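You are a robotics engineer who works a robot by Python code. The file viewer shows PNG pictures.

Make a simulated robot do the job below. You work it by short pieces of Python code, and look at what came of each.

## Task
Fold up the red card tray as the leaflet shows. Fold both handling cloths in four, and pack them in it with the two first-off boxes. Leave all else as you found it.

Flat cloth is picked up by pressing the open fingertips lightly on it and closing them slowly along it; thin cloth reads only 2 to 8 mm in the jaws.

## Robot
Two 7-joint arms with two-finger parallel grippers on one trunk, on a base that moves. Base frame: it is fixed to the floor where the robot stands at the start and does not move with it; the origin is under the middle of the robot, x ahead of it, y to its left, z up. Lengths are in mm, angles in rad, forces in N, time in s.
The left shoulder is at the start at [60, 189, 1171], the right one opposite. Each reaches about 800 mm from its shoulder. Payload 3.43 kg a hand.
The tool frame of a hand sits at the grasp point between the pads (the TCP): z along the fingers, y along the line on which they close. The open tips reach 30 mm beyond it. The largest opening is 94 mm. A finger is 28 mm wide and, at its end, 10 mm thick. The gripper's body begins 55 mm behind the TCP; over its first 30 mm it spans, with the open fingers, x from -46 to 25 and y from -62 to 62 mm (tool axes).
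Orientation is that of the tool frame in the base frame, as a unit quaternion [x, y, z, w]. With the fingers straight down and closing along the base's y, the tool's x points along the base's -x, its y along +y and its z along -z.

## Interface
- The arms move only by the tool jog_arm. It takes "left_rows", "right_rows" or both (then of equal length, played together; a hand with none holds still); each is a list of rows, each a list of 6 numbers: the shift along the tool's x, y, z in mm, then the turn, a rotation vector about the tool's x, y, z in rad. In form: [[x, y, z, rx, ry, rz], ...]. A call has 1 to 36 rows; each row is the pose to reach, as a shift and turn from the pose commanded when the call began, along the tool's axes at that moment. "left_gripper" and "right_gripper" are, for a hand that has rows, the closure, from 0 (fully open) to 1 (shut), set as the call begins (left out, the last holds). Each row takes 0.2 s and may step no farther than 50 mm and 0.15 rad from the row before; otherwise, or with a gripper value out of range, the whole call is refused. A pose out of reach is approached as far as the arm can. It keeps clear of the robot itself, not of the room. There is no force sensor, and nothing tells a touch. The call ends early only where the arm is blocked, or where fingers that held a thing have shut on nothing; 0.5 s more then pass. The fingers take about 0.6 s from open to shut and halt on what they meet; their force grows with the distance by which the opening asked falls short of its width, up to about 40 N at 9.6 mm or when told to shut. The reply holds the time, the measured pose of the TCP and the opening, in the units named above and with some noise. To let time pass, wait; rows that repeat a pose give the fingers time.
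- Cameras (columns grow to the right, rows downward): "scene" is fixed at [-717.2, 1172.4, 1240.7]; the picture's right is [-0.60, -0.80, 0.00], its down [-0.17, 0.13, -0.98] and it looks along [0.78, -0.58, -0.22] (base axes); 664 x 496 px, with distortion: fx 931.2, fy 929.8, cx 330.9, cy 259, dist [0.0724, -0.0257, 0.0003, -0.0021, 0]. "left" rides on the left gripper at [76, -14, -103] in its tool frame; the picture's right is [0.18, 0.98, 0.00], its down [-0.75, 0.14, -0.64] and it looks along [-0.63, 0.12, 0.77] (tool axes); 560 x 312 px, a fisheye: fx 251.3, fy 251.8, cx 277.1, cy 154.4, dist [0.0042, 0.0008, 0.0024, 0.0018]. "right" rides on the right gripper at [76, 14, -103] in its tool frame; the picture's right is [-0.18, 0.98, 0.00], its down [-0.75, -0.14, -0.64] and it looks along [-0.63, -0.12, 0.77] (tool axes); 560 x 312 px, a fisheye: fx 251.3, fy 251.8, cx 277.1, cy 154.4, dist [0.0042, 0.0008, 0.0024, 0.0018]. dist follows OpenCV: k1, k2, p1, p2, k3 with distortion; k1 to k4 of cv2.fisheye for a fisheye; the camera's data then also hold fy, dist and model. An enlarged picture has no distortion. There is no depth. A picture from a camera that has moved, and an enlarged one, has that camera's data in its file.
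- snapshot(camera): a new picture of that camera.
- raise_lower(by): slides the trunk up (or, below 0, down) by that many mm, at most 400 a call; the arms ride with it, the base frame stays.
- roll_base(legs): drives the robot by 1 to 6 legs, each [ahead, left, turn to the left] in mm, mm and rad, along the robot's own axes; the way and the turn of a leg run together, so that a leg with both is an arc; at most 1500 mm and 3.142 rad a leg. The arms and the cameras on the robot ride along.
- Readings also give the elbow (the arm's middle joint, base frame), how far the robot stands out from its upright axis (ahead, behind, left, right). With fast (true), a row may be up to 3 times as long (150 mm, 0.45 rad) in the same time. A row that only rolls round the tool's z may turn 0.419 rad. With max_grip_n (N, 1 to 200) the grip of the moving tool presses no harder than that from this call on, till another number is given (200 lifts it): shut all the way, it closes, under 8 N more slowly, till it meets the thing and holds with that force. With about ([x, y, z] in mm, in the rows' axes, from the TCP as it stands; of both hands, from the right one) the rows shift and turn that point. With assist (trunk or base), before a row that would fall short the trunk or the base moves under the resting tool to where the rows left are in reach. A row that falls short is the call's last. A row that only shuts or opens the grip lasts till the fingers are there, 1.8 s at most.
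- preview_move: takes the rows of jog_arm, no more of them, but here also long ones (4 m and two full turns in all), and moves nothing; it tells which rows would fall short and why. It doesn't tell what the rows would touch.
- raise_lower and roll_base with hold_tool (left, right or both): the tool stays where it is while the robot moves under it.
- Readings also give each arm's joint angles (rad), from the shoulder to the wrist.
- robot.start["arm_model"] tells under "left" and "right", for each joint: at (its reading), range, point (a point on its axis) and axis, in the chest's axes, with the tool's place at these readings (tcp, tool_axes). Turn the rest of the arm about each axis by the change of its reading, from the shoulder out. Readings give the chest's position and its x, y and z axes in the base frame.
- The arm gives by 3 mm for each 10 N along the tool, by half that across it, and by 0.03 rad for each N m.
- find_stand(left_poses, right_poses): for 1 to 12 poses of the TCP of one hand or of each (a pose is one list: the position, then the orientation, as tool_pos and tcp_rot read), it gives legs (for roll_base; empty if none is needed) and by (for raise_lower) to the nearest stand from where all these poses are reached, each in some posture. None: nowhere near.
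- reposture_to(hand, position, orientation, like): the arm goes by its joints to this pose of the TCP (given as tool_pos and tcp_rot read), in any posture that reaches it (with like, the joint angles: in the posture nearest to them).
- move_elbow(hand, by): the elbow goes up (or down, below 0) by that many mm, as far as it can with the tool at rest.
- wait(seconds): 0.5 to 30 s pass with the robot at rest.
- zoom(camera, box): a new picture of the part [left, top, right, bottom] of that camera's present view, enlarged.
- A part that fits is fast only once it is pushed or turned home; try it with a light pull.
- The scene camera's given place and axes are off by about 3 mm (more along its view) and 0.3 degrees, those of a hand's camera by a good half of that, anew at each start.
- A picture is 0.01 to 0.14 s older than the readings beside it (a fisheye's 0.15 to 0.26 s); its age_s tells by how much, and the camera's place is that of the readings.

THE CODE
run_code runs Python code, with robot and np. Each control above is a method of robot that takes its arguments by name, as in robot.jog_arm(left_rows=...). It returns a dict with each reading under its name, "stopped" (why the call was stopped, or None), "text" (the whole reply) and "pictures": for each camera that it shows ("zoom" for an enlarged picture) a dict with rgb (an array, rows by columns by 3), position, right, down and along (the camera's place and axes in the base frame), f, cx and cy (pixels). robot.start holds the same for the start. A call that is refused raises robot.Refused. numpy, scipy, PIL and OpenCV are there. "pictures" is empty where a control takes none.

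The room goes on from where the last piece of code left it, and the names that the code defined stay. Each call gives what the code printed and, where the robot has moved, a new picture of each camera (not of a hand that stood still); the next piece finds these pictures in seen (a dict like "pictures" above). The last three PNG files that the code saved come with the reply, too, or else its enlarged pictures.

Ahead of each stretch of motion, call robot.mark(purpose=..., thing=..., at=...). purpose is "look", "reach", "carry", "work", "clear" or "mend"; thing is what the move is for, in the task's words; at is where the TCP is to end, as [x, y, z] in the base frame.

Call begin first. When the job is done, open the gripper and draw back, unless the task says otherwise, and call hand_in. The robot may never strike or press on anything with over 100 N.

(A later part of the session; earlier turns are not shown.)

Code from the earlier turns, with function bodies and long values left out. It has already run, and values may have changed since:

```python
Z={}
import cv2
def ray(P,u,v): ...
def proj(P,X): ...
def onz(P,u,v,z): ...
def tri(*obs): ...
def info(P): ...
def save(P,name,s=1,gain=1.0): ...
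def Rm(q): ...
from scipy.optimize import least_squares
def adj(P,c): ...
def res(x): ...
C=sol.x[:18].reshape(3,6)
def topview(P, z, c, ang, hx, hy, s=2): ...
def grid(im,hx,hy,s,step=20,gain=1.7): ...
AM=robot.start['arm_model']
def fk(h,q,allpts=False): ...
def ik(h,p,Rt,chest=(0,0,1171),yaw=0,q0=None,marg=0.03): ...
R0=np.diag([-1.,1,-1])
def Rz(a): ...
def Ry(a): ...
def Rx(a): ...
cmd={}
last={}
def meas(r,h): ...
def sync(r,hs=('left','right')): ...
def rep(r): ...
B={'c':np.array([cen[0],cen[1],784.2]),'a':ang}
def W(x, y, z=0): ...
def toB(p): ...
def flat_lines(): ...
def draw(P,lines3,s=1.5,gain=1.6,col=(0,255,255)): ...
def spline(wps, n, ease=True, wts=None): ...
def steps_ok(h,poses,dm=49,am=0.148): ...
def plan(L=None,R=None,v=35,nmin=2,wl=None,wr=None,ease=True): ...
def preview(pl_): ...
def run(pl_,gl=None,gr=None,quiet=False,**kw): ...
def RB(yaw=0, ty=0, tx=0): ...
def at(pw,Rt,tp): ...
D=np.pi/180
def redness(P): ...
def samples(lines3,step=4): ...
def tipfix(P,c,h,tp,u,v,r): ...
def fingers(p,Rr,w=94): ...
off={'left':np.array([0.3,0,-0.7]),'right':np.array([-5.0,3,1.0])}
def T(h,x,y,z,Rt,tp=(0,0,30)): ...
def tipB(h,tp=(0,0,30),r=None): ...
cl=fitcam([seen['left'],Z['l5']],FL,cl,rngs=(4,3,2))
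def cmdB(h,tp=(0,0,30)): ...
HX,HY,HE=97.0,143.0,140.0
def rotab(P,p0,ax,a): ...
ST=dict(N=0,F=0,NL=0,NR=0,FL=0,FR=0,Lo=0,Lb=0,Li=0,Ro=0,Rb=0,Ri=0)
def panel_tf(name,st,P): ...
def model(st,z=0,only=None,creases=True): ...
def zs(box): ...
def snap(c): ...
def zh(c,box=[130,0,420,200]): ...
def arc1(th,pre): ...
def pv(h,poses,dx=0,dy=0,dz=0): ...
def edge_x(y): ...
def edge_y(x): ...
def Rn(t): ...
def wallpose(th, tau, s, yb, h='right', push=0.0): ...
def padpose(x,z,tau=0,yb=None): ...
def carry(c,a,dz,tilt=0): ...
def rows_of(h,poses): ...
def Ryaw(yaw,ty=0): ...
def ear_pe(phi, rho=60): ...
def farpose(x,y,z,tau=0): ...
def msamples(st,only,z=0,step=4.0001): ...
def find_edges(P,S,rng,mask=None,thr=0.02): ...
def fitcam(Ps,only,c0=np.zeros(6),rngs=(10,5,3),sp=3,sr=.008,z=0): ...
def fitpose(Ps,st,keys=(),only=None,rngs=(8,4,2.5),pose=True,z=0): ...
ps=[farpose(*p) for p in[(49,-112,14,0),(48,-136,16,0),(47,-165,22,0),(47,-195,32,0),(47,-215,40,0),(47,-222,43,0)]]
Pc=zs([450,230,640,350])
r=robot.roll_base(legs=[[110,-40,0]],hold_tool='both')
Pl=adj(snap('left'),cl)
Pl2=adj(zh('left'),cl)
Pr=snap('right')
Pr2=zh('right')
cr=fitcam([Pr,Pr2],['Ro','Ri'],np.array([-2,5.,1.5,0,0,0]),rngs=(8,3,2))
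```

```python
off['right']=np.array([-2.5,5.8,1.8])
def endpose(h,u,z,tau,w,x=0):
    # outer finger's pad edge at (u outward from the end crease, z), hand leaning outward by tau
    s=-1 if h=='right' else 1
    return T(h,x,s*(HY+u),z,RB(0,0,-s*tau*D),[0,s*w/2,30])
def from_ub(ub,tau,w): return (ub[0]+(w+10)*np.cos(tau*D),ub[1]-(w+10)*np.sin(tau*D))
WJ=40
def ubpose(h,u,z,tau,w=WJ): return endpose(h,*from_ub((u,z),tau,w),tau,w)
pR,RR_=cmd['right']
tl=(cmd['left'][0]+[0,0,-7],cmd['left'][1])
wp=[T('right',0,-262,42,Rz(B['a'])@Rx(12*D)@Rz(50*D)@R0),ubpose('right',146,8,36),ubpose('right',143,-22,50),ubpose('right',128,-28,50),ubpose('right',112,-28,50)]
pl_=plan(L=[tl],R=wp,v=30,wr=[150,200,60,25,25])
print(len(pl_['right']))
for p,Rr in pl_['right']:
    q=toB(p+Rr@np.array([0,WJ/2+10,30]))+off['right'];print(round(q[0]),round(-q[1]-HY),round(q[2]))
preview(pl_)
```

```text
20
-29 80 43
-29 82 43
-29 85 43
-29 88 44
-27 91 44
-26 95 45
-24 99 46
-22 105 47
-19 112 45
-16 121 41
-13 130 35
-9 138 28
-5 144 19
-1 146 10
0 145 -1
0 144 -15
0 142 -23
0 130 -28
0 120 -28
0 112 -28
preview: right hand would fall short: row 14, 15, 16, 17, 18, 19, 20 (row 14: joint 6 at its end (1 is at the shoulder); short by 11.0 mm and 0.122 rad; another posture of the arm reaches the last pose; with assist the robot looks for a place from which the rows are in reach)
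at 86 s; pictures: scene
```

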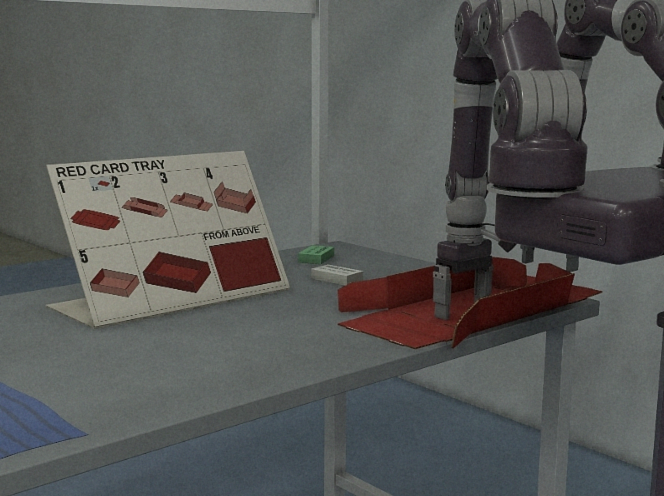

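```python
def endpose(h,u,z,tau,w,x=0,gam=0):
    # leading corner of the outer finger's pad edge at (u outward from the end crease, z); lean tau outward, gam forward
    s=-1 if h=='right' else 1
    Rt=Rz(B['a'])@Rx(-s*tau*D)@Ry(-gam*D)@R0
    return T(h,x,s*(HY+u),z,Rt,[14*np.clip(gam/5,-1,1),s*w/2,30])
def ubpose(h,u,z,tau,w=WJ,x=0,gam=0): return endpose(h,*from_ub((u,z),tau,w),tau,w,x,gam)
ch=last['r']['chest position']=r['chest position'] if False else r['chest position']
for gam in(0,15,25,35):
    for nm,g in(('start',ubpose('right',140,-25,50,gam=gam)),('up',endpose('right',1.5,46,58,WJ,gam=gam)),('mid',endpose('right',1.5,48,25,WJ,gam=gam)),('end',endpose('right',1.5,12,3,WJ,gam=gam))):
        o=[]
        for q0 in([0.5,1,0.3,1.5,1.0,0.6,-1.],[0.5,1,0.3,1.5,-1.5,-0.6,1.]):
            q,e=ik('right',g[0],g[1],chest=ch,q0=q0);o.append((q.round(2).tolist(),round(e,1)))
        print(gam,nm,o)
```

```text
0 start [([0.73, 1.6, -0.21, 1.4, 0.65, 0.93, -1.33], np.float64(49.4)), ([0.75, 1.78, -0.05, 0.73, -2.6, -1.43, 2.01], np.float64(0.0))]
0 up [([0.48, 1.29, -0.21, 1.95, 0.99, 0.93, -1.48], np.float64(32.6)), ([0.5, 1.16, 0.23, 1.52, -2.27, -1.15, 1.78], np.float64(0.0))]
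0 mid [([0.25, 0.77, 0.4, 1.78, 0.91, 0.53, -1.21], np.float64(0.0)), ([0.25, 0.88, 0.19, 1.91, -2.19, -0.51, 1.88], np.float64(0.0))]
0 end [([-0.0, 0.95, 0.16, 1.98, 0.73, 0.08, -0.82], np.float64(0.0)), ([-0.0, 1.09, -0.1, 2.12, -2.2, -0.06, 2.11], np.float64(0.0))]
15 start [([0.8, 1.62, -0.21, 1.43, 0.89, 0.93, -1.51], np.float64(33.7)), ([0.82, 1.63, 0.06, 0.96, -2.37, -1.22, 1.79], np.float64(0.0))]
15 up [([0.54, 1.29, -0.21, 2.04, 1.26, 0.93, -1.72], np.float64(23.2)), ([0.57, 1.09, 0.3, 1.65, -1.98, -1.07, 1.51], np.float64(0.0))]
15 mid [([0.3, 0.48, 0.87, 1.65, 1.47, 0.5, -1.76], np.float64(0.0)), ([0.3, 0.74, 0.4, 1.96, -1.46, -0.5, 1.13], np.float64(0.0))]
15 end [([0.01, 0.15, 1.52, 1.19, 1.15, 0.09, -1.24], np.float64(0.0)), ([0.01, 0.25, 1.34, 1.34, -1.09, -0.09, 1.0], np.float64(0.0))]
25 start [([0.85, 1.63, -0.21, 1.5, 1.07, 0.93, -1.68], np.float64(26.4)), ([0.88, 1.56, 0.13, 1.1, -2.18, -1.13, 1.59], np.float64(0.0))]
25 up [([0.58, 1.29, -0.21, 2.14, 1.46, 0.93, -1.92], np.float64(25.8)), ([0.62, 1.05, 0.38, 1.73, -1.77, -1.06, 1.28], np.float64(0.0))]
25 mid [([0.33, 0.29, 1.17, 1.57, 1.81, 0.57, -2.11], np.float64(0.0)), ([0.33, 0.64, 0.62, 1.95, -1.08, -0.64, 0.73], np.float64(0.0))]
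25 end [([0.03, 0.18, 1.46, 1.4, 2.83, 0.33, -2.94], np.float64(0.0)), ([0.03, 0.73, 0.61, 1.99, -0.17, -0.63, 0.05], np.float64(0.0))]
35 start [([0.9, 1.63, -0.21, 1.59, 1.26, 0.93, -1.88], np.float64(26.0)), ([0.93, 1.52, 0.2, 1.19, -1.99, -1.1, 1.38], np.float64(0.0))]
35 up [([0.59, 0.62, 0.99, 1.52, 1.57, 0.93, -1.9], np.float64(38.3)), ([0.66, 1.03, 0.48, 1.79, -1.56, -1.12, 1.06], np.float64(0.0))]
35 mid [([0.37, 0.33, 1.17, 1.68, 2.17, 0.76, -2.51], np.float64(0.0)), ([0.37, 0.64, 0.73, 1.98, -0.84, -0.86, 0.45], np.float64(0.0))]
35 end [([0.07, 0.1, 1.63, 1.36, 2.83, 0.56, -2.97], np.float64(6.1)), ([0.04, 0.78, 0.69, 2.02, -0.15, -0.95, 0.0], np.float64(0.0))]
at 86 s; pictures: none, as the robot has not moved
```

```python
GAM=22
Ra=Rz(-0.28)@Ry(-24*D)@Rz(0.28+B['a']+58*D)@R0
Rb=Rz(B['a'])@Rx(12*D)@Ry(-26*D)@Rz(22*D)@R0
wp=[T('right',0,-250,48,Ra),T('right',0,-285,36,Rb),ubpose('right',148,6,36,gam=GAM),ubpose('right',144,-22,50,gam=GAM),ubpose('right',128,-28,50,gam=GAM),ubpose('right',112,-28,50,gam=GAM)]
pl_=plan(L=[tl],R=wp,v=30,wr=[150,145,120,60,25,28])
print(len(pl_['right']))
def tips2d(h,p,Rr,w):
    s=-1 if h=='right' else 1;o=[]
    for x in(14,-14):
        for y in(w/2+10,-w/2-10):
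            q=toB(p+Rr@np.array([x,y,30]))+off[h];o.append((round(s*q[1]-HY),round(q[2])))
    return o
for p,Rr in pl_['right']: print(tips2d('right',p,Rr,WJ))
preview(pl_)
```

```text
26
[(92, 42), (95, 44), (64, 42), (67, 44)]
[(92, 42), (97, 46), (65, 42), (69, 46)]
[(93, 41), (101, 48), (65, 41), (73, 48)]
[(94, 40), (105, 50), (66, 40), (78, 50)]
[(95, 39), (111, 52), (68, 40), (84, 52)]
[(97, 38), (116, 54), (70, 39), (90, 54)]
[(99, 37), (123, 56), (74, 38), (98, 57)]
[(102, 36), (130, 58), (78, 37), (106, 60)]
[(104, 35), (137, 57), (81, 38), (114, 61)]
[(105, 34), (144, 53), (84, 40), (123, 59)]
[(106, 33), (151, 48), (88, 41), (133, 56)]
[(109, 32), (159, 43), (94, 42), (143, 53)]
[(113, 31), (166, 36), (101, 43), (154, 48)]
[(117, 30), (173, 30), (108, 44), (164, 43)]
[(122, 29), (179, 21), (117, 42), (174, 34)]
[(131, 26), (187, 10), (129, 38), (185, 23)]
[(139, 20), (194, -3), (140, 32), (195, 9)]
[(146, 14), (198, -15), (149, 24), (202, -5)]
[(148, 7), (197, -28), (154, 16), (203, -19)]
[(147, -3), (193, -42), (154, 5), (200, -34)]
[(146, -14), (188, -57), (153, -7), (196, -50)]
[(144, -22), (183, -67), (152, -15), (191, -60)]
[(136, -27), (174, -73), (144, -20), (182, -66)]
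[(125, -28), (164, -74), (133, -21), (172, -67)]
[(118, -28), (156, -74), (126, -21), (164, -67)]
[(112, -28), (151, -74), (120, -21), (159, -67)]
preview: right hand would fall short: row 9, 21, 22, 23, 24, 25, 26 (row 9: joint 3, 7 at its end (1 is at the shoulder); short by 3.0 mm and 0.052 rad; another posture of the arm reaches the last pose; with assist the robot looks for a place from which the rows are in reach)
at 86 s; pictures: scene
```

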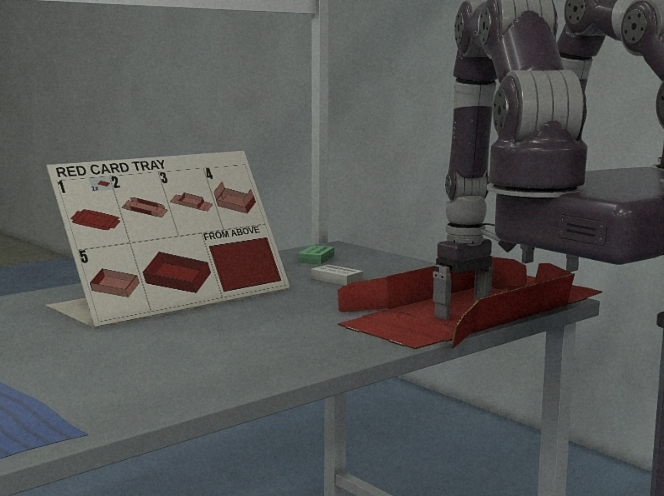

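```python
def shoulder(h):
    r=last['r'];A=np.array(r['chest axes']).T
    return np.array(r['chest position'])+A@np.array(AM[h]['point'][1])
last['r']=r
def inplane(h,tipw,g,yaw):
    sh=shoulder(h);az=np.arctan2(tipw[1]-sh[1],tipw[0]-sh[0])
    return at(tipw,Rz(az)@Ry(-g*D)@Rz(-az+yaw)@R0,[0,0,30])
tip0=pR+RR_@np.array([0,0,30.]);yaw0=B['a']+np.pi/2
first=[]
for i,f in enumerate([.1,.25,.45,.65,.85,1.]):
    first.append(inplane('right',tip0+f*(W(2,-262,46)-tip0),30*f,yaw0-f*0.45))
def cont(h,first,wps,v=30,wts=None,nmin=2):
    keep=cmd[h];cmd[h]=first[-1]
    try:
        for n in range(nmin,37):
            o=spline([first[-1]]+wps,n,False,wts)
            if steps_ok(h,o,v): return first+o
    finally: cmd[h]=keep
Rb=Rz(B['a'])@Rx(10*D)@Ry(-30*D)@Rz(22*D)@R0
wp=[T('right',0,-288,36,Rb),ubpose('right',148,6,36,gam=GAM),ubpose('right',144,-22,50,gam=GAM),ubpose('right',128,-28,50,gam=GAM),ubpose('right',112,-28,50,gam=GAM)]
psR=cont('right',first,wp,wts=[175,125,60,25,35])
pl_={'right':psR,'left':[tl]*len(psR)}
print(len(psR),steps_ok('right',psR))
for p,Rr in psR: print(tips2d('right',p,Rr,WJ))
preview(pl_)
```

```text
23 True
[(95, 42), (97, 45), (67, 41), (69, 44)]
[(98, 41), (104, 48), (70, 40), (76, 47)]
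[(102, 39), (113, 52), (75, 37), (86, 51)]
[(106, 36), (122, 56), (80, 36), (96, 55)]
[(111, 34), (131, 60), (85, 34), (105, 60)]
[(114, 33), (137, 63), (89, 33), (112, 63)]
[(114, 32), (143, 59), (90, 35), (120, 62)]
[(114, 31), (150, 56), (91, 36), (127, 61)]
[(114, 30), (156, 51), (94, 38), (135, 59)]
[(115, 29), (161, 46), (97, 39), (144, 56)]
[(116, 29), (167, 41), (101, 40), (152, 53)]
[(118, 28), (172, 36), (106, 42), (160, 49)]
[(120, 28), (177, 30), (112, 43), (169, 44)]
[(125, 27), (182, 22), (119, 42), (177, 36)]
[(132, 25), (189, 11), (129, 38), (186, 24)]
[(140, 20), (195, -1), (140, 32), (196, 11)]
[(146, 14), (199, -14), (149, 24), (202, -4)]
[(148, 7), (197, -27), (154, 16), (203, -19)]
[(147, -4), (192, -43), (154, 4), (199, -35)]
[(145, -18), (186, -61), (153, -10), (194, -54)]
[(139, -25), (177, -71), (147, -19), (185, -65)]
[(123, -28), (161, -74), (131, -21), (169, -67)]
[(112, -28), (151, -74), (120, -21), (159, -67)]
preview: every row is in reach
at 86 s; pictures: scene
```

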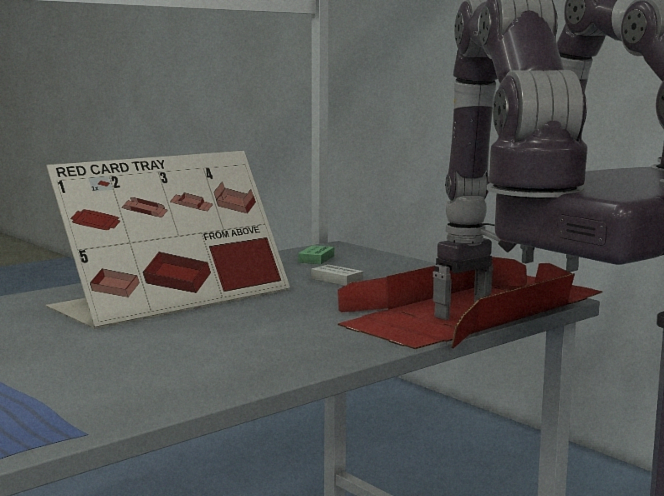

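```python
robot.mark(purpose='reach',thing='red card tray',at=[float(v) for v in psR[-1][0]])
r=run(pl_,gr=1-WJ/94)
print(r['chest axes'])
Pr=snap('right');Pr2=zh('right')
save(draw(adj(Pr,cr),model(ST),2),'a.png');save(draw(zs([500,240,664,360]),model(ST)+fingers(*meas(r,'right'),WJ)),'b.png')
```

```text
t=91.0 stopped=None
 left p=[429.9   3.1 817.1] w=94.0 q=[-0.52  0.77  0.56  1.65 -0.    0.16  0.58] dp=[ 0.5 -0.1  7. ] dr=[-0.     0.002  0.002]
 right p=[ 479.5 -360.5  753. ] w=39.6 q=[ 0.82  1.62 -0.07  1.3  -2.16 -1.08  1.56] dp=[0.2 0.3 0.3] dr=[ 0.003 -0.002 -0.004]
left joints allow a turn about the tool's z of: [3.491, -2.443] right joints allow a turn about the tool's z of: [1.396, -4.538]
[[1.0, -0.0029, -0.0003], [0.0029, 1.0, 0.0012], [0.0003, -0.0012, 1.0]]
at 91 s; pictures: scene, right, a.png, b.png
```

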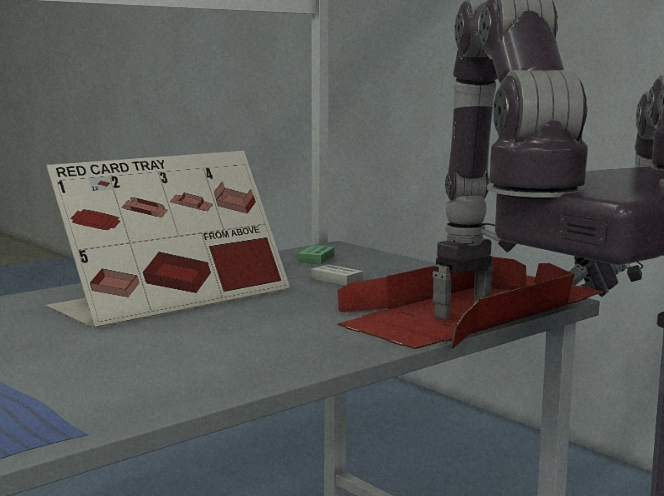

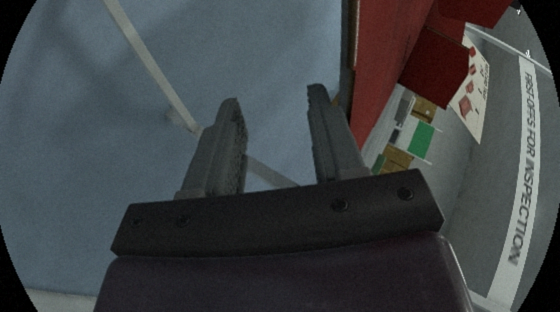

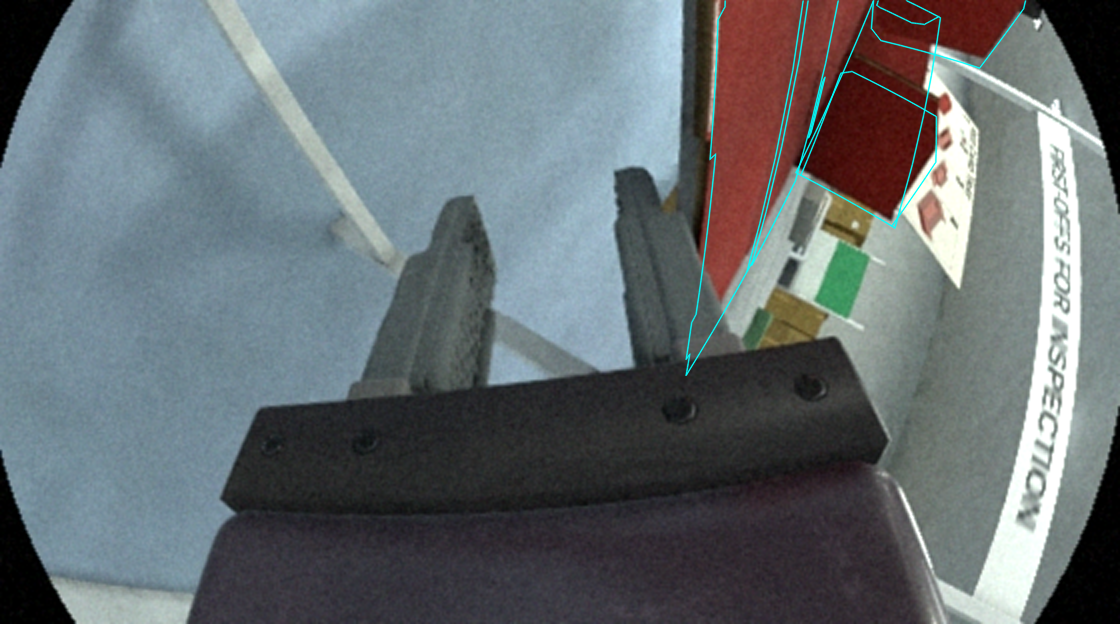

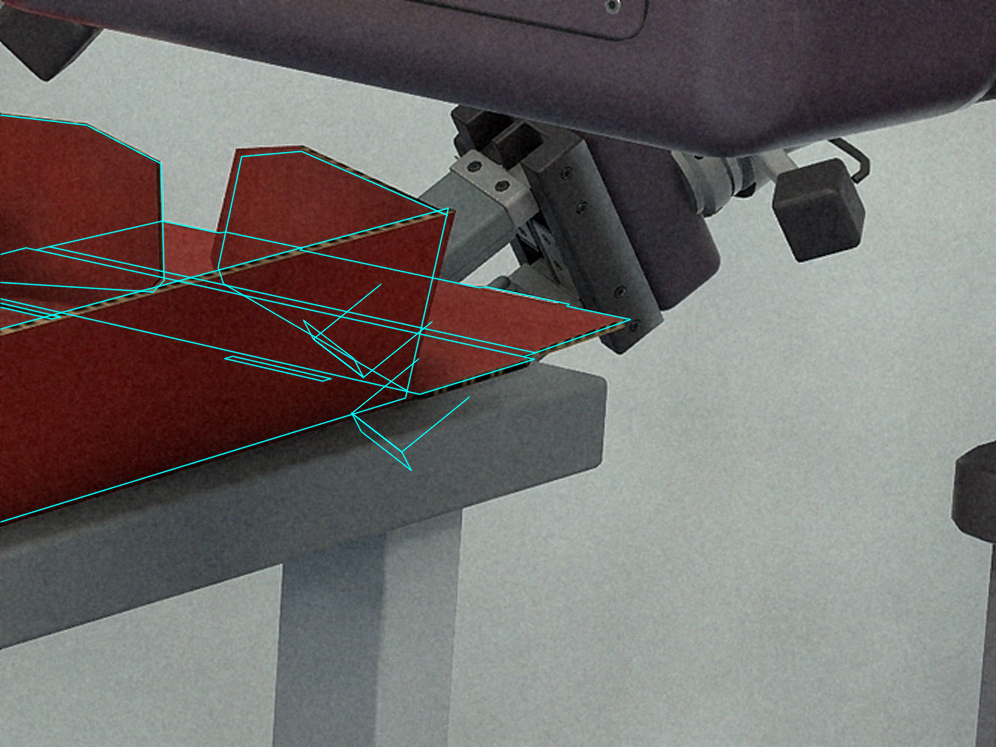

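```python
ps=[ubpose('right',u,z,t,gam=GAM) for u,z,t in[(112,-13,50),(109,12,51),(99,38,52),(80,60,54),(56,73,56),(32,78,58),(14,79,58)]]+[endpose('right',u,z,58,WJ,gam=GAM) for u,z in[(26,42),(15,45),(11,46)]]
preview({'right':ps})
robot.mark(purpose='work',thing='red card tray',at=[float(v) for v in ps[-1][0]])
r=run({'right':ps})
ST.update(Ro=78,Rb=36,Ri=36,NR=85,FR=85)
Pr=snap('right')
save(draw(adj(Pr,cr),model(ST),2),'a.png');save(draw(zs([470,220,610,325]),model(ST)),'b.png')
```

```text
preview: every row is in reach
t=93.3 stopped=None
 left p=[429.9   3.1 817.1] w=94.0 q=[-0.52  0.77  0.56  1.65 -0.    0.16  0.58] dp=[ 0.5 -0.1  7. ] dr=[-0.     0.002  0.002]
 right p=[ 468.5 -235.2  863.2] w=39.2 q=[ 0.62  1.19  0.1   1.85 -1.84 -1.05  1.34] dp=[ 1.3 -2.   0.3] dr=[-0.005 -0.001 -0.002]
right joints allow a turn about the tool's z of: [1.571, -4.363]
at 93 s; pictures: scene, right, a.png, b.png
```

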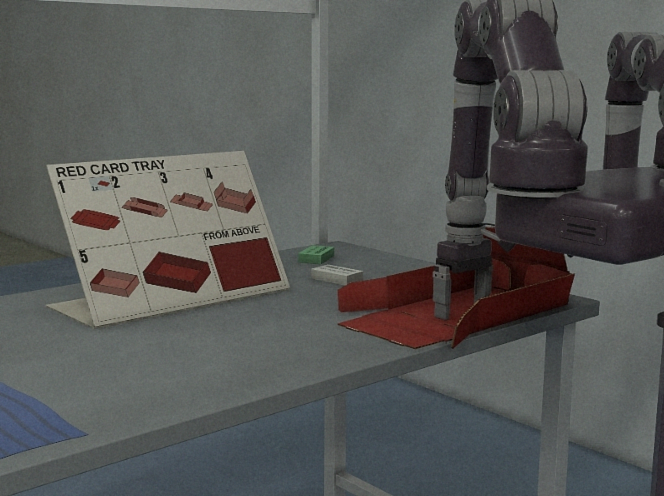

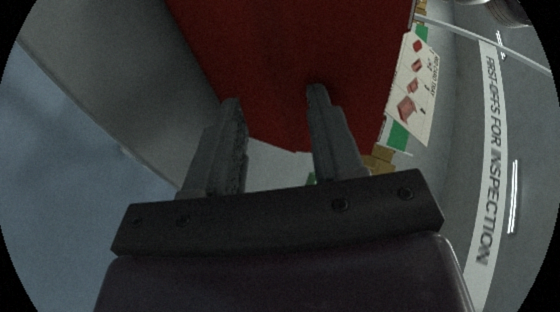

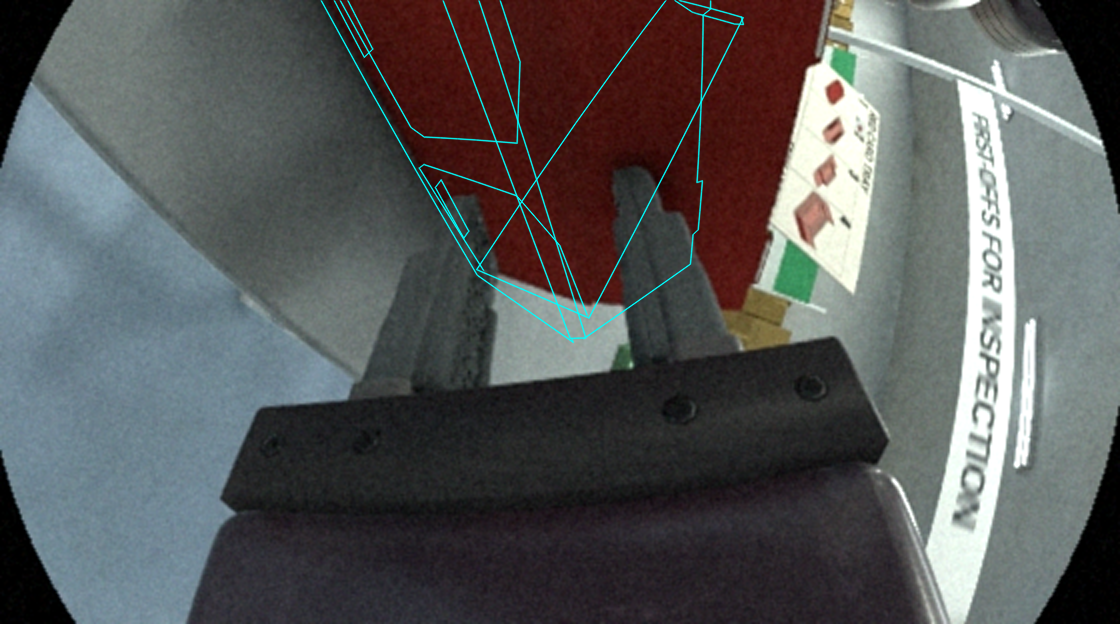

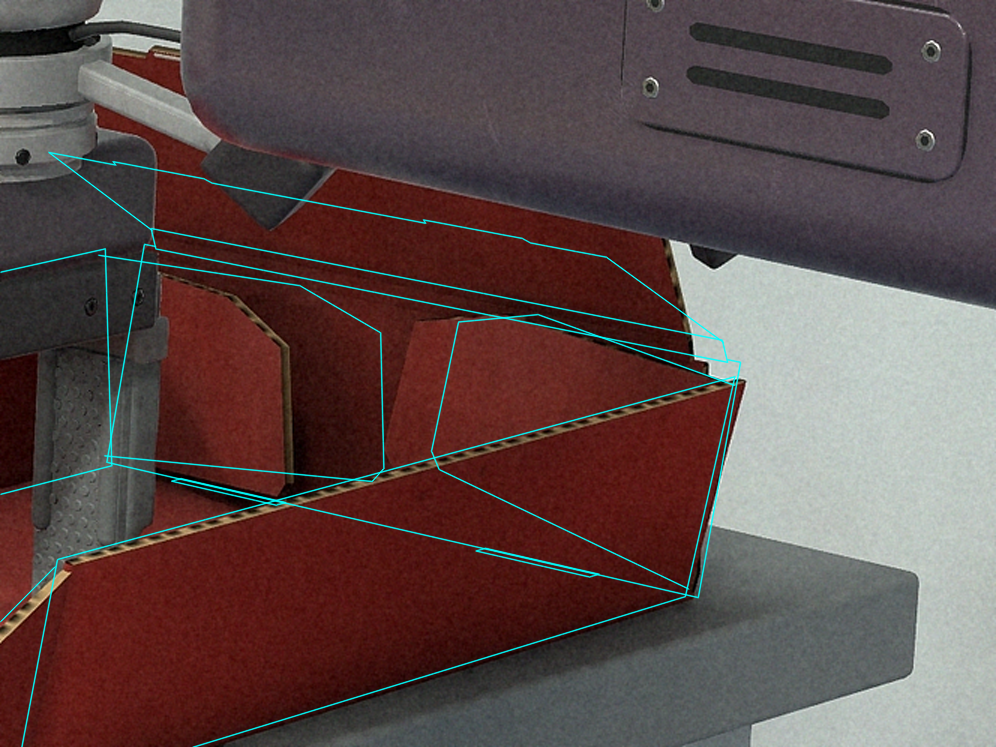

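```python
r=last['r']
Ps=zs([470,220,610,325]);Ps2=zs([480,235,580,310])
def fitpts(obs,keys,prior=None):
    st0=dict(ST)
    def f(x):
        st=dict(st0);st.update(zip(keys,x));o=[]
        for P,n,pt,uv in obs: o+=list(proj(P,W(*panel_tf(n,st,[pt])[0]))[0]-np.array(uv))
        return np.r_[o,0.02*(x-np.array([st0[k] for k in keys]))]
    s=least_squares(f,[st0[k] for k in keys]);ST.update({k:float(v) for k,v in zip(keys,s.x)});print({k:round(ST[k],1) for k in keys},s.fun[:-len(keys)].round(1))
k=1.5
fitpts([(Ps,'FR',(142,-231.3,0),(279/k,346/k)),(Ps,'FR',(153.5,-206,0),(235/k,301/k)),(Ps,'NR',(-142,-231.3,0),(416/k,322/k)),(Ps,'N',(-159.7,-140,-3),(745/k,381/k)),
        (Ps,'Ro',(-98.5,-206.3,0),(706/k,366/k)),(Ps,'Ri',(68,-273.5,0),(150/k,52/k))],['FR','F','NR','N','Ro','Ri','Rb'])
save(draw(Ps2,model(ST),gain=2),'a.png');save(Ps2,'b.png',1.5,2.2)
Pl=snap('left');save(draw(adj(Pl,cl),model(ST),2),'c.png')
print(tips2d('right',*meas(r,'right'),WJ))
```

```text
{'FR': 108.4, 'F': 84.9, 'NR': 98.6, 'N': 78.5, 'Ro': 92.9, 'Ri': -0.7, 'Rb': 17.7} [ 3.   2.6 -4.  -2.5  1.8  3.9  2.7  0.8 -0.8  1.1  1.8  2.3]
[(-13, 89), (19, 38), (-4, 94), (28, 43)]
at 93 s; pictures: a.png, b.png, c.png
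```

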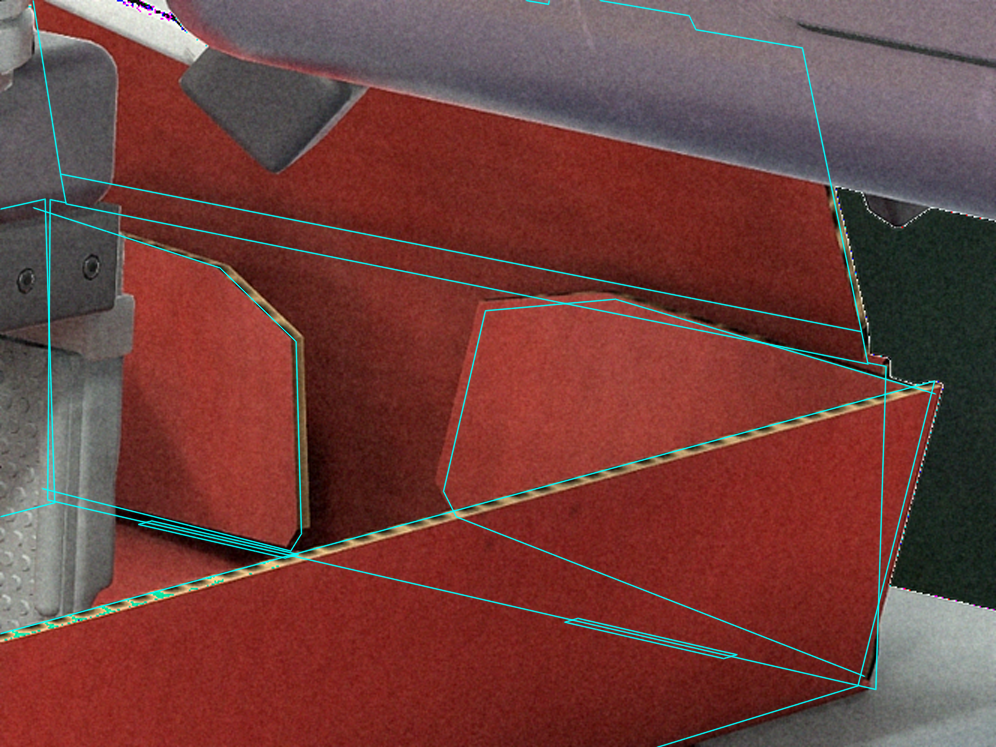

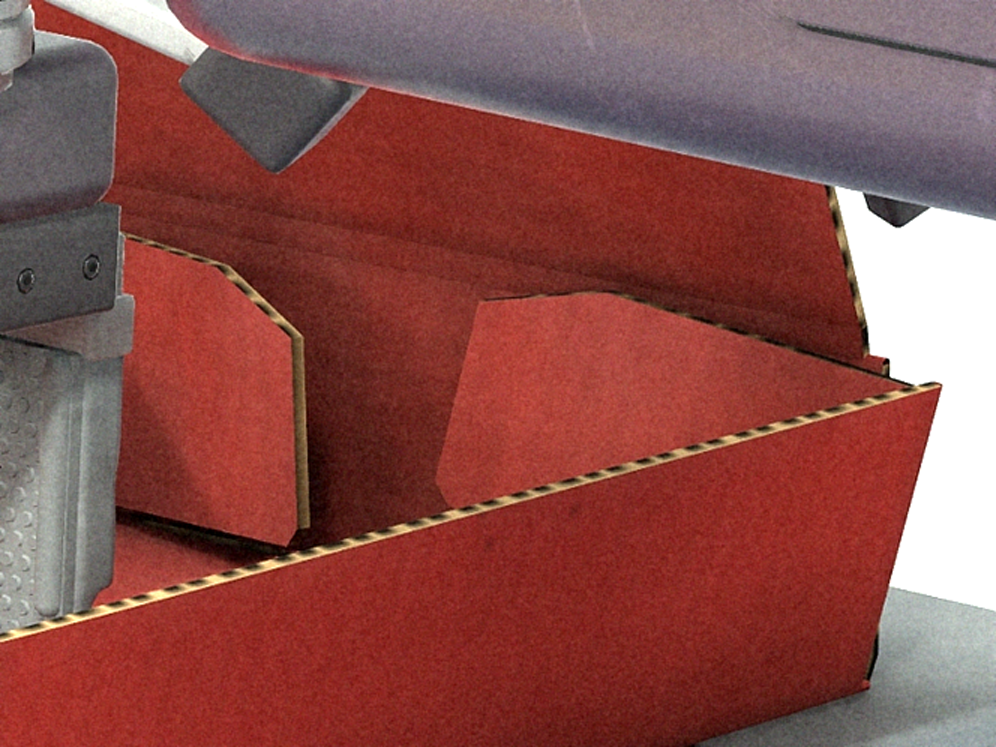

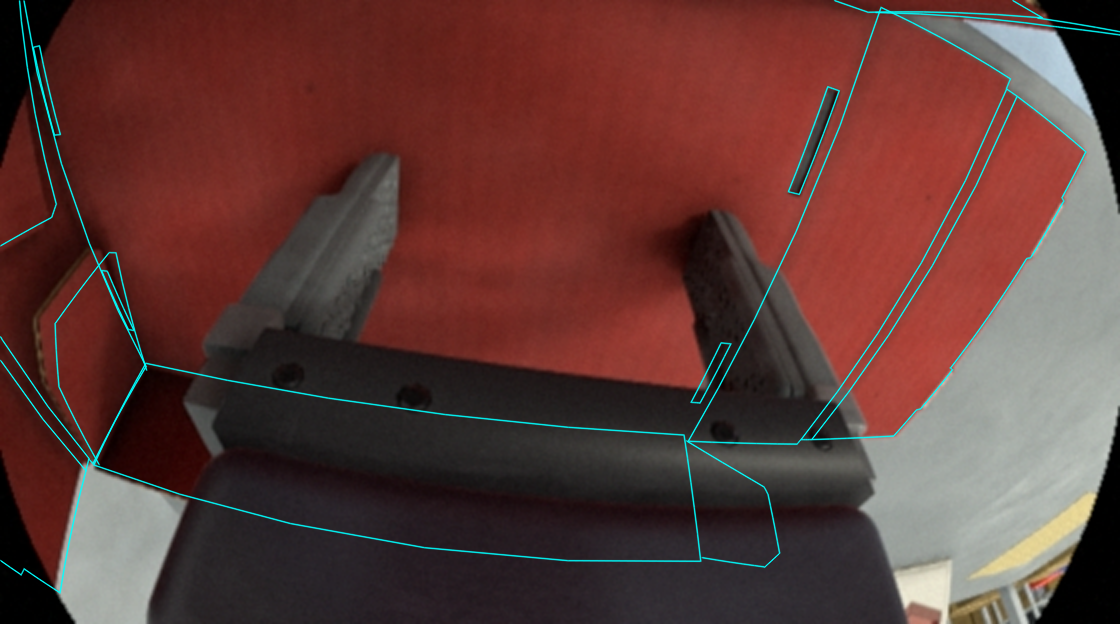

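```python
def draw(P,lines3,s=1.5,gain=1.6,col=(0,255,255)):
    im=cv2.resize(np.clip(P['rgb']*float(gain),0,255).astype(np.uint8),None,fx=s,fy=s,interpolation=cv2.INTER_CUBIC)
    for l in lines3:
        l=np.array(l,float);q=np.vstack([np.linspace(l[i],l[i+1],8) for i in range(len(l)-1)])
        if P.get('model')!='fisheye' and (((q-P['position'])@P['along'])<5).any(): continue
        uv=(proj(P,q)+.5)*s-.5
        cv2.polylines(im,[np.int32(np.clip(uv,-1e4,1e4)*16)],False,col,1,cv2.LINE_AA,4)
    return im
def dv(a): return np.array([np.cos(a*D),np.sin(a*D)])
def flap2d(th,be):
    H1=np.array([0,-1.5])+63.5*dv(th);return H1,H1+7*dv(th+be/2)
def foldpose(h,th,be,r_,tau,w,gam=None,show=True):
    H1,H2=flap2d(th,be);d=dv(th+be);n=dv(th+be-90);y=np.array([-np.cos(tau*D),np.sin(tau*D)])
    P=H2+r_*d+1.5*n
    Up=P-10*y if y@n>0 else P
    Lp=Up-w*y
    if show: print((th,be),'Up',Up.round(1),'Lp',Lp.round(1),'outer wall there',round((Lp[1]+1.5)/np.tan(th*D)+1.5,1))
    return endpose(h,Lp[0],Lp[1],tau,w,gam=GAM if gam is None else gam)
WJ=50
spec=[(93,25,27,57),(93,42,23,52),(93,58,24,45),(93,73,26,37),(89,80,26,31),(85,86,26,27)]
ps=[foldpose('right',*s,WJ) for s in spec]
tl=(cmd['left'][0]+[0,0,-1.5],cmd['left'][1])
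pl_={'right':ps,'left':[tl]*len(ps)};print(steps_ok('right',ps));preview(pl_)
robot.mark(purpose='work',thing='red card tray',at=[float(v) for v in ps[-1][0]])
r=run(pl_,gr=1-WJ/94);print(r['chest axes'])
ST.update(Ro=86,Rb=43,Ri=43,NR=88,FR=88)
Ps2=zs([470,225,590,315])
save(draw(Ps2,model(ST),gain=2),'a.png');save(Ps2,'b.png',1.5,2.2)
Pl=snap('left');save(draw(adj(Pl,cl),model(ST),2),'c.png')
print(tips2d('right',*meas(r,'right'),WJ))
```

```text
(93, 25) Up [-16.5  93.2] Lp [10.7 51.3] outer wall there -1.3
(93, 42) Up [-15.2  77.8] Lp [15.6 38.4] outer wall there -0.6
(93, 58) Up [-20.2  73.7] Lp [15.1 38.4] outer wall there -0.6
(93, 73) Up [-24.7  69. ] Lp [15.3 39. ] outer wall there -0.6
(89, 80) Up [-20.   68.7] Lp [22.9 43. ] outer wall there 2.3
(85, 86) Up [-15.3  68.3] Lp [29.2 45.6] outer wall there 5.6
True
preview: every row is in reach
t=95.0 stopped=None
 left p=[429.9   3.1 817.1] w=94.0 q=[-0.52  0.77  0.56  1.65 -0.01  0.16  0.59] dp=[ 0.5 -0.1  8.5] dr=[-0.    -0.     0.002]
 right p=[ 466.8 -226.2  872.3] w=50.8 q=[ 0.42  0.86  0.23  2.1  -1.29 -0.62  0.85] dp=[0.2 0.5 3.5] dr=[ 0.008 -0.005 -0.003]
left joints allow a turn about the tool's z of: [3.491, -2.443] right joints allow a turn about the tool's z of: [2.094, -4.538]
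[[1.0, -0.0029, 0.0004], [0.0029, 1.0, 0.0006], [-0.0004, -0.0006, 1.0]]
[(-25, 77), (37, 44), (-20, 86), (42, 54)]
at 95 s; pictures: scene, right, a.png, b.png, c.png
```

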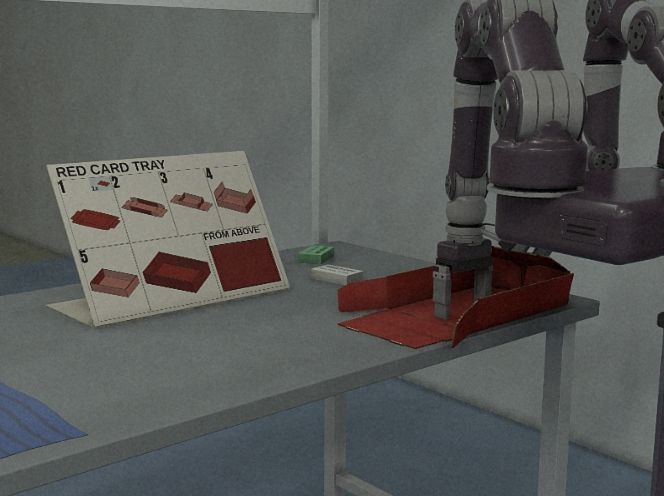

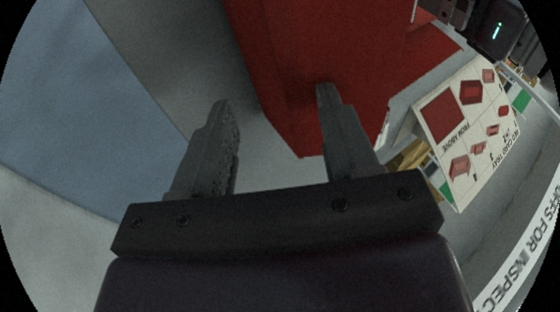

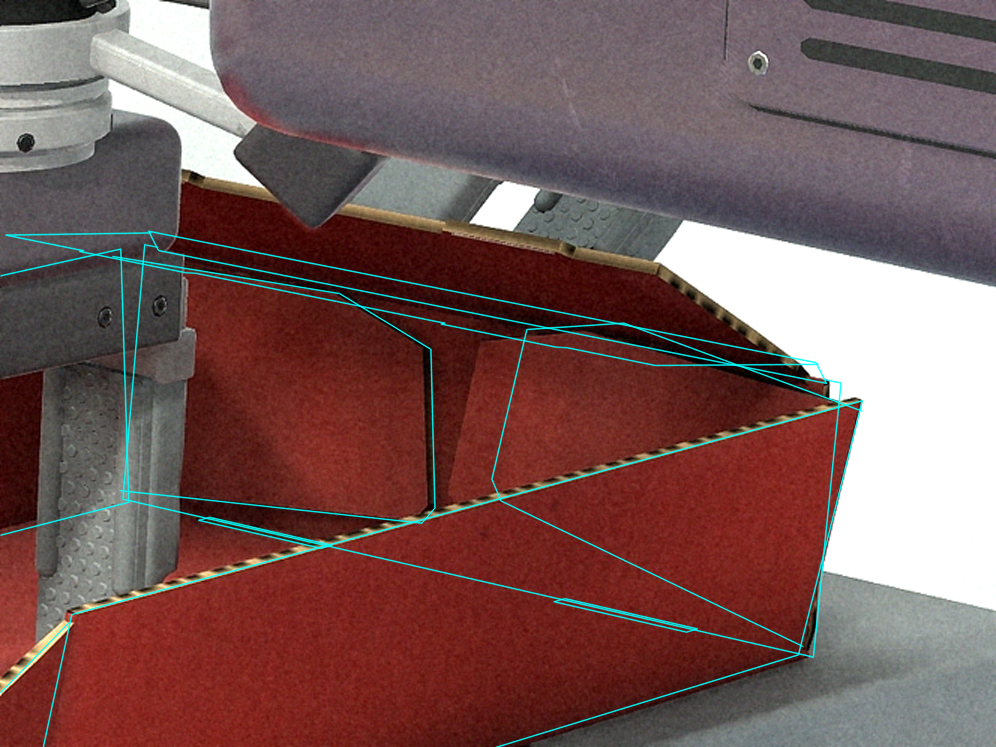

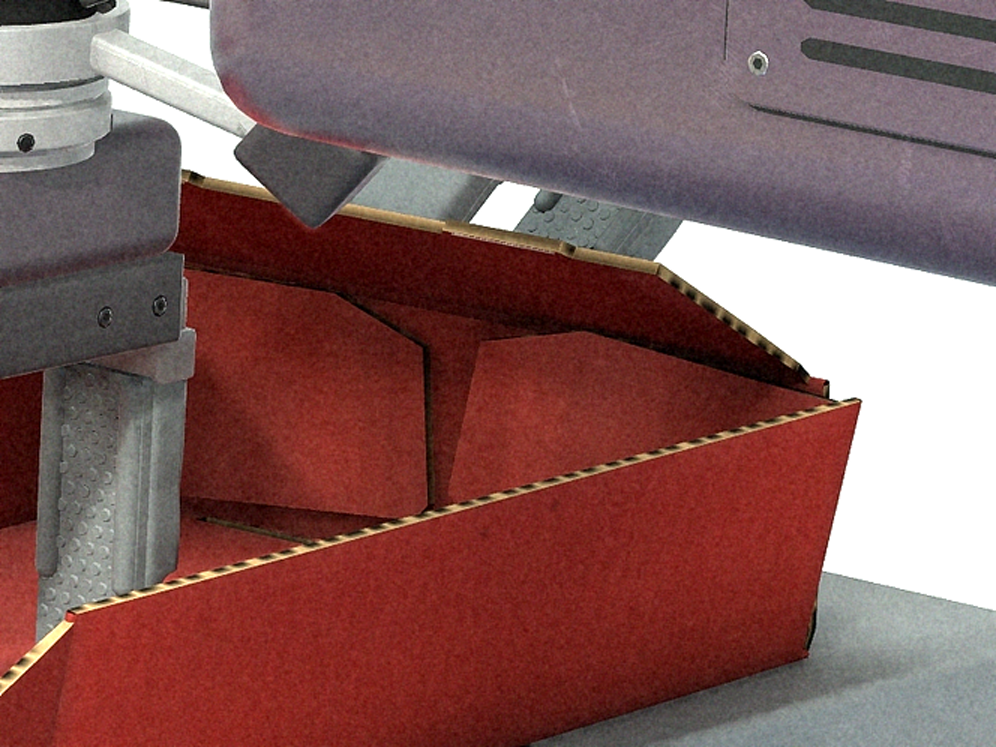

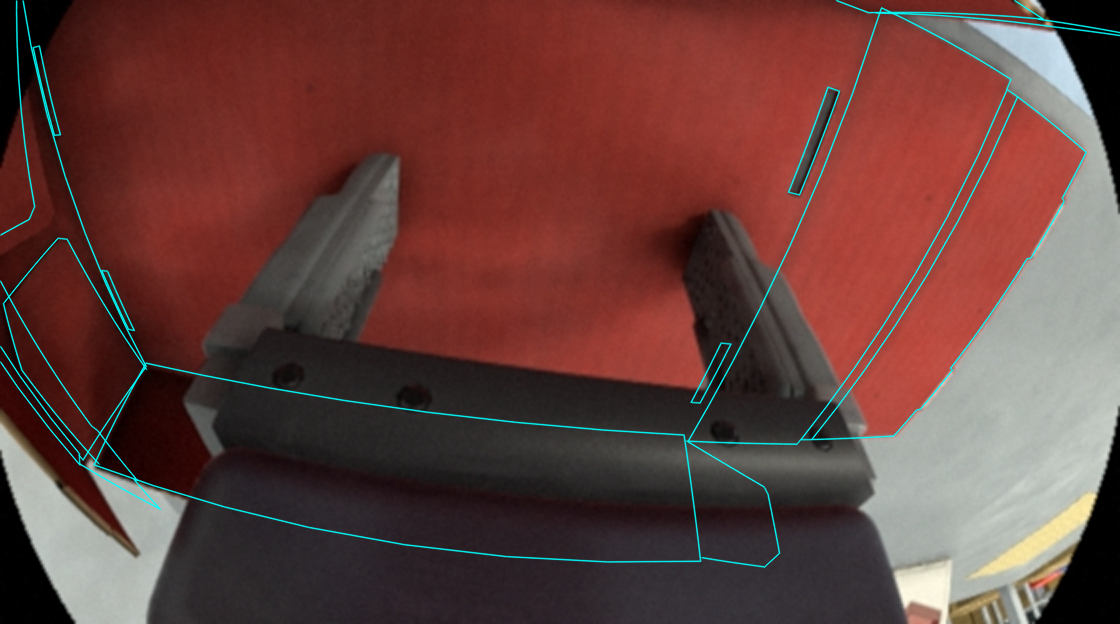

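```python
r=last['r'];k=1.5
ST.update(Ro=89,Rb=30,Ri=30)
Plc=adj(Pl,cl)
fitpts([(Ps2,'FR',(142,-231.3,0),(422/k,347/k)),(Ps2,'FR',(153.5,-206,0),(338/k,295/k)),(Ps2,'NR',(-142,-231.3,0),(480/k,343/k)),(Ps2,'NR',(-153.5,-206,0),(585/k,331/k)),(Ps2,'N',(-159.7,-140,-3),(861/k,402/k)),
        (Ps2,'Ro',(-98.5,-206.3,-3),(829/k,381/k)),(Ps2,'Ri',(-91.3,-273.5,0),(657/k,274/k)),(Ps2,'Ri',(-94.3,-213.5,0),(803/k,379/k)),(Plc,'Ri',(91.3,-273.5,0),(138/2,556/2))],['FR','F','NR','N','Ro','Ri','Rb'])
save(draw(Ps2,model(ST),gain=2),'a.png')
Pr=snap('right');Pr2=zh('right')
save(draw(adj(Pr2,cr),model(ST,z=-3,only=['Ro','Rb','Ri']),gain=2.4),'b.png')
def tipsUp(h,w):
    s=-1 if h=='right' else 1;o=[]
    for y in(-s*w/2,s*w/2):
        q=tipB(h,[14,y,30]);o.append((round(s*q[1]-HY,1),round(q[2],1)))
    return o
print(tipsUp('right',50.8),flap2d(ST['Ro'],ST['Rb']*2))
```

```text
{'FR': 89.3, 'F': 84.7, 'NR': 98.5, 'N': 80.0, 'Ro': 91.2, 'Ri': -2.1, 'Rb': 60.1} [ 1.7  1.3 -2.2 -1.3  1.   3.9  2.7  3.5  3.8  0.1  3.   1.9  1.6 -0.4 -4.2 -1.6  1.7 -2. ]
[(np.float64(-16.3), np.float64(72.2)), (np.float64(28.8), np.float64(48.8))] (array([-1.346, 61.986]), array([-7.485, 65.349]))
at 95 s; pictures: a.png, b.png
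```

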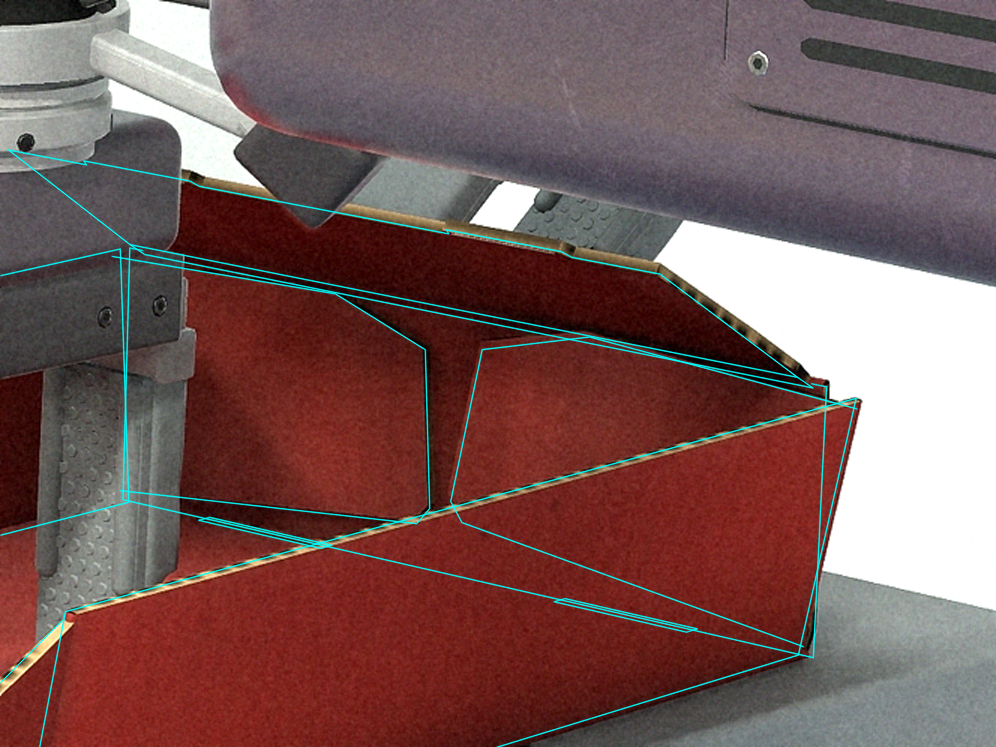

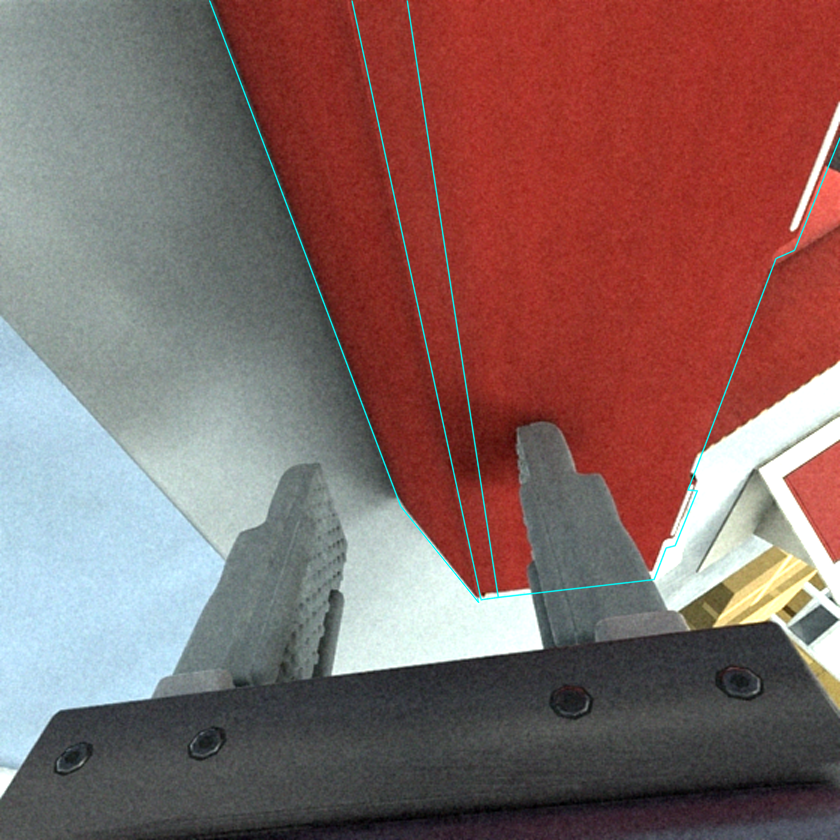

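```python
def flap2d(th,be):
    H1=np.array([0,-1.5])+63.5*dv(th);return H1,H1+7*dv(th+min(be,85))
def foldpose(h,th,be,r_,tau,w,gam=None,push=2.,show=True):
    H1,H2=flap2d(th,be);d=dv(th+be);n=dv(th+be-90);y=np.array([-np.cos(tau*D),np.sin(tau*D)])
    P=H2+r_*d+(1.5-push)*n
    Up=P-10*y if y@n<0 else P
    Lp=Up-w*y
    if show: print((th,be),'Up',Up.round(1),'Lp',Lp.round(1),'outer wall there',round((Lp[1]+1.5)/np.tan(th*D)+1.5,1))
    return endpose(h,Lp[0],Lp[1],tau,w,gam=GAM if gam is None else gam)
spec=[(92,60,20,28),(93,64,29,28),(93,74,29,26),(90,82,29,24),(87,90,29,22)]
ps=[foldpose('right',*s,WJ) for s in spec]
pl_={'right':ps};print(steps_ok('right',ps));preview(pl_)
robot.mark(purpose='work',thing='red card tray',at=[float(v) for v in ps[-1][0]])
r=run(pl_);print(r['chest axes'])
ST.update(Ro=88,Rb=80,Ri=8,NR=95,FR=88,N=84)
Ps2=zs([470,225,590,315])
save(draw(Ps2,model(ST),gain=2),'a.png');save(Ps2,'b.png',1.5,2.5)
Pl=snap('left');save(draw(adj(Pl,cl),model(ST),2,2.2),'c.png')
print(tipsUp('right',WJ))
```

```text
(92, 60) Up [-17.5  69.5] Lp [26.7 46. ] outer wall there -0.2
(93, 64) Up [-36.7  75.5] Lp [ 7.5 52. ] outer wall there -1.3
(93, 74) Up [-38.5  69.5] Lp [ 6.4 47.6] outer wall there -1.1
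(90, 82) Up [-35.7  66.5] Lp [10.  46.2] outer wall there 1.5
(87, 90) Up [-32.6  63.9] Lp [13.8 45.2] outer wall there 3.9
True
preview: every row is in reach
t=96.5 stopped=None
 left p=[429.9   3.1 817.1] w=94.0 q=[-0.52  0.77  0.56  1.65 -0.01  0.16  0.59] dp=[ 0.5 -0.1  8.5] dr=[-0.     0.002  0.002]
 right p=[ 464.5 -207.   870.1] w=50.4 q=[ 0.31  0.79  0.31  2.13 -1.03 -0.58  0.68] dp=[-0.3  0.8  2.5] dr=[ 0.005 -0.003 -0.002]
right joints allow a turn about the tool's z of: [2.269, -4.538]
[[1.0, -0.0028, 0.0], [0.0028, 1.0, 0.0007], [0.0, -0.0007, 1.0]]
[(np.float64(-33.5), np.float64(66.6)), (np.float64(12.7), np.float64(47.6))]
at 96 s; pictures: scene, right, a.png, b.png, c.png
```

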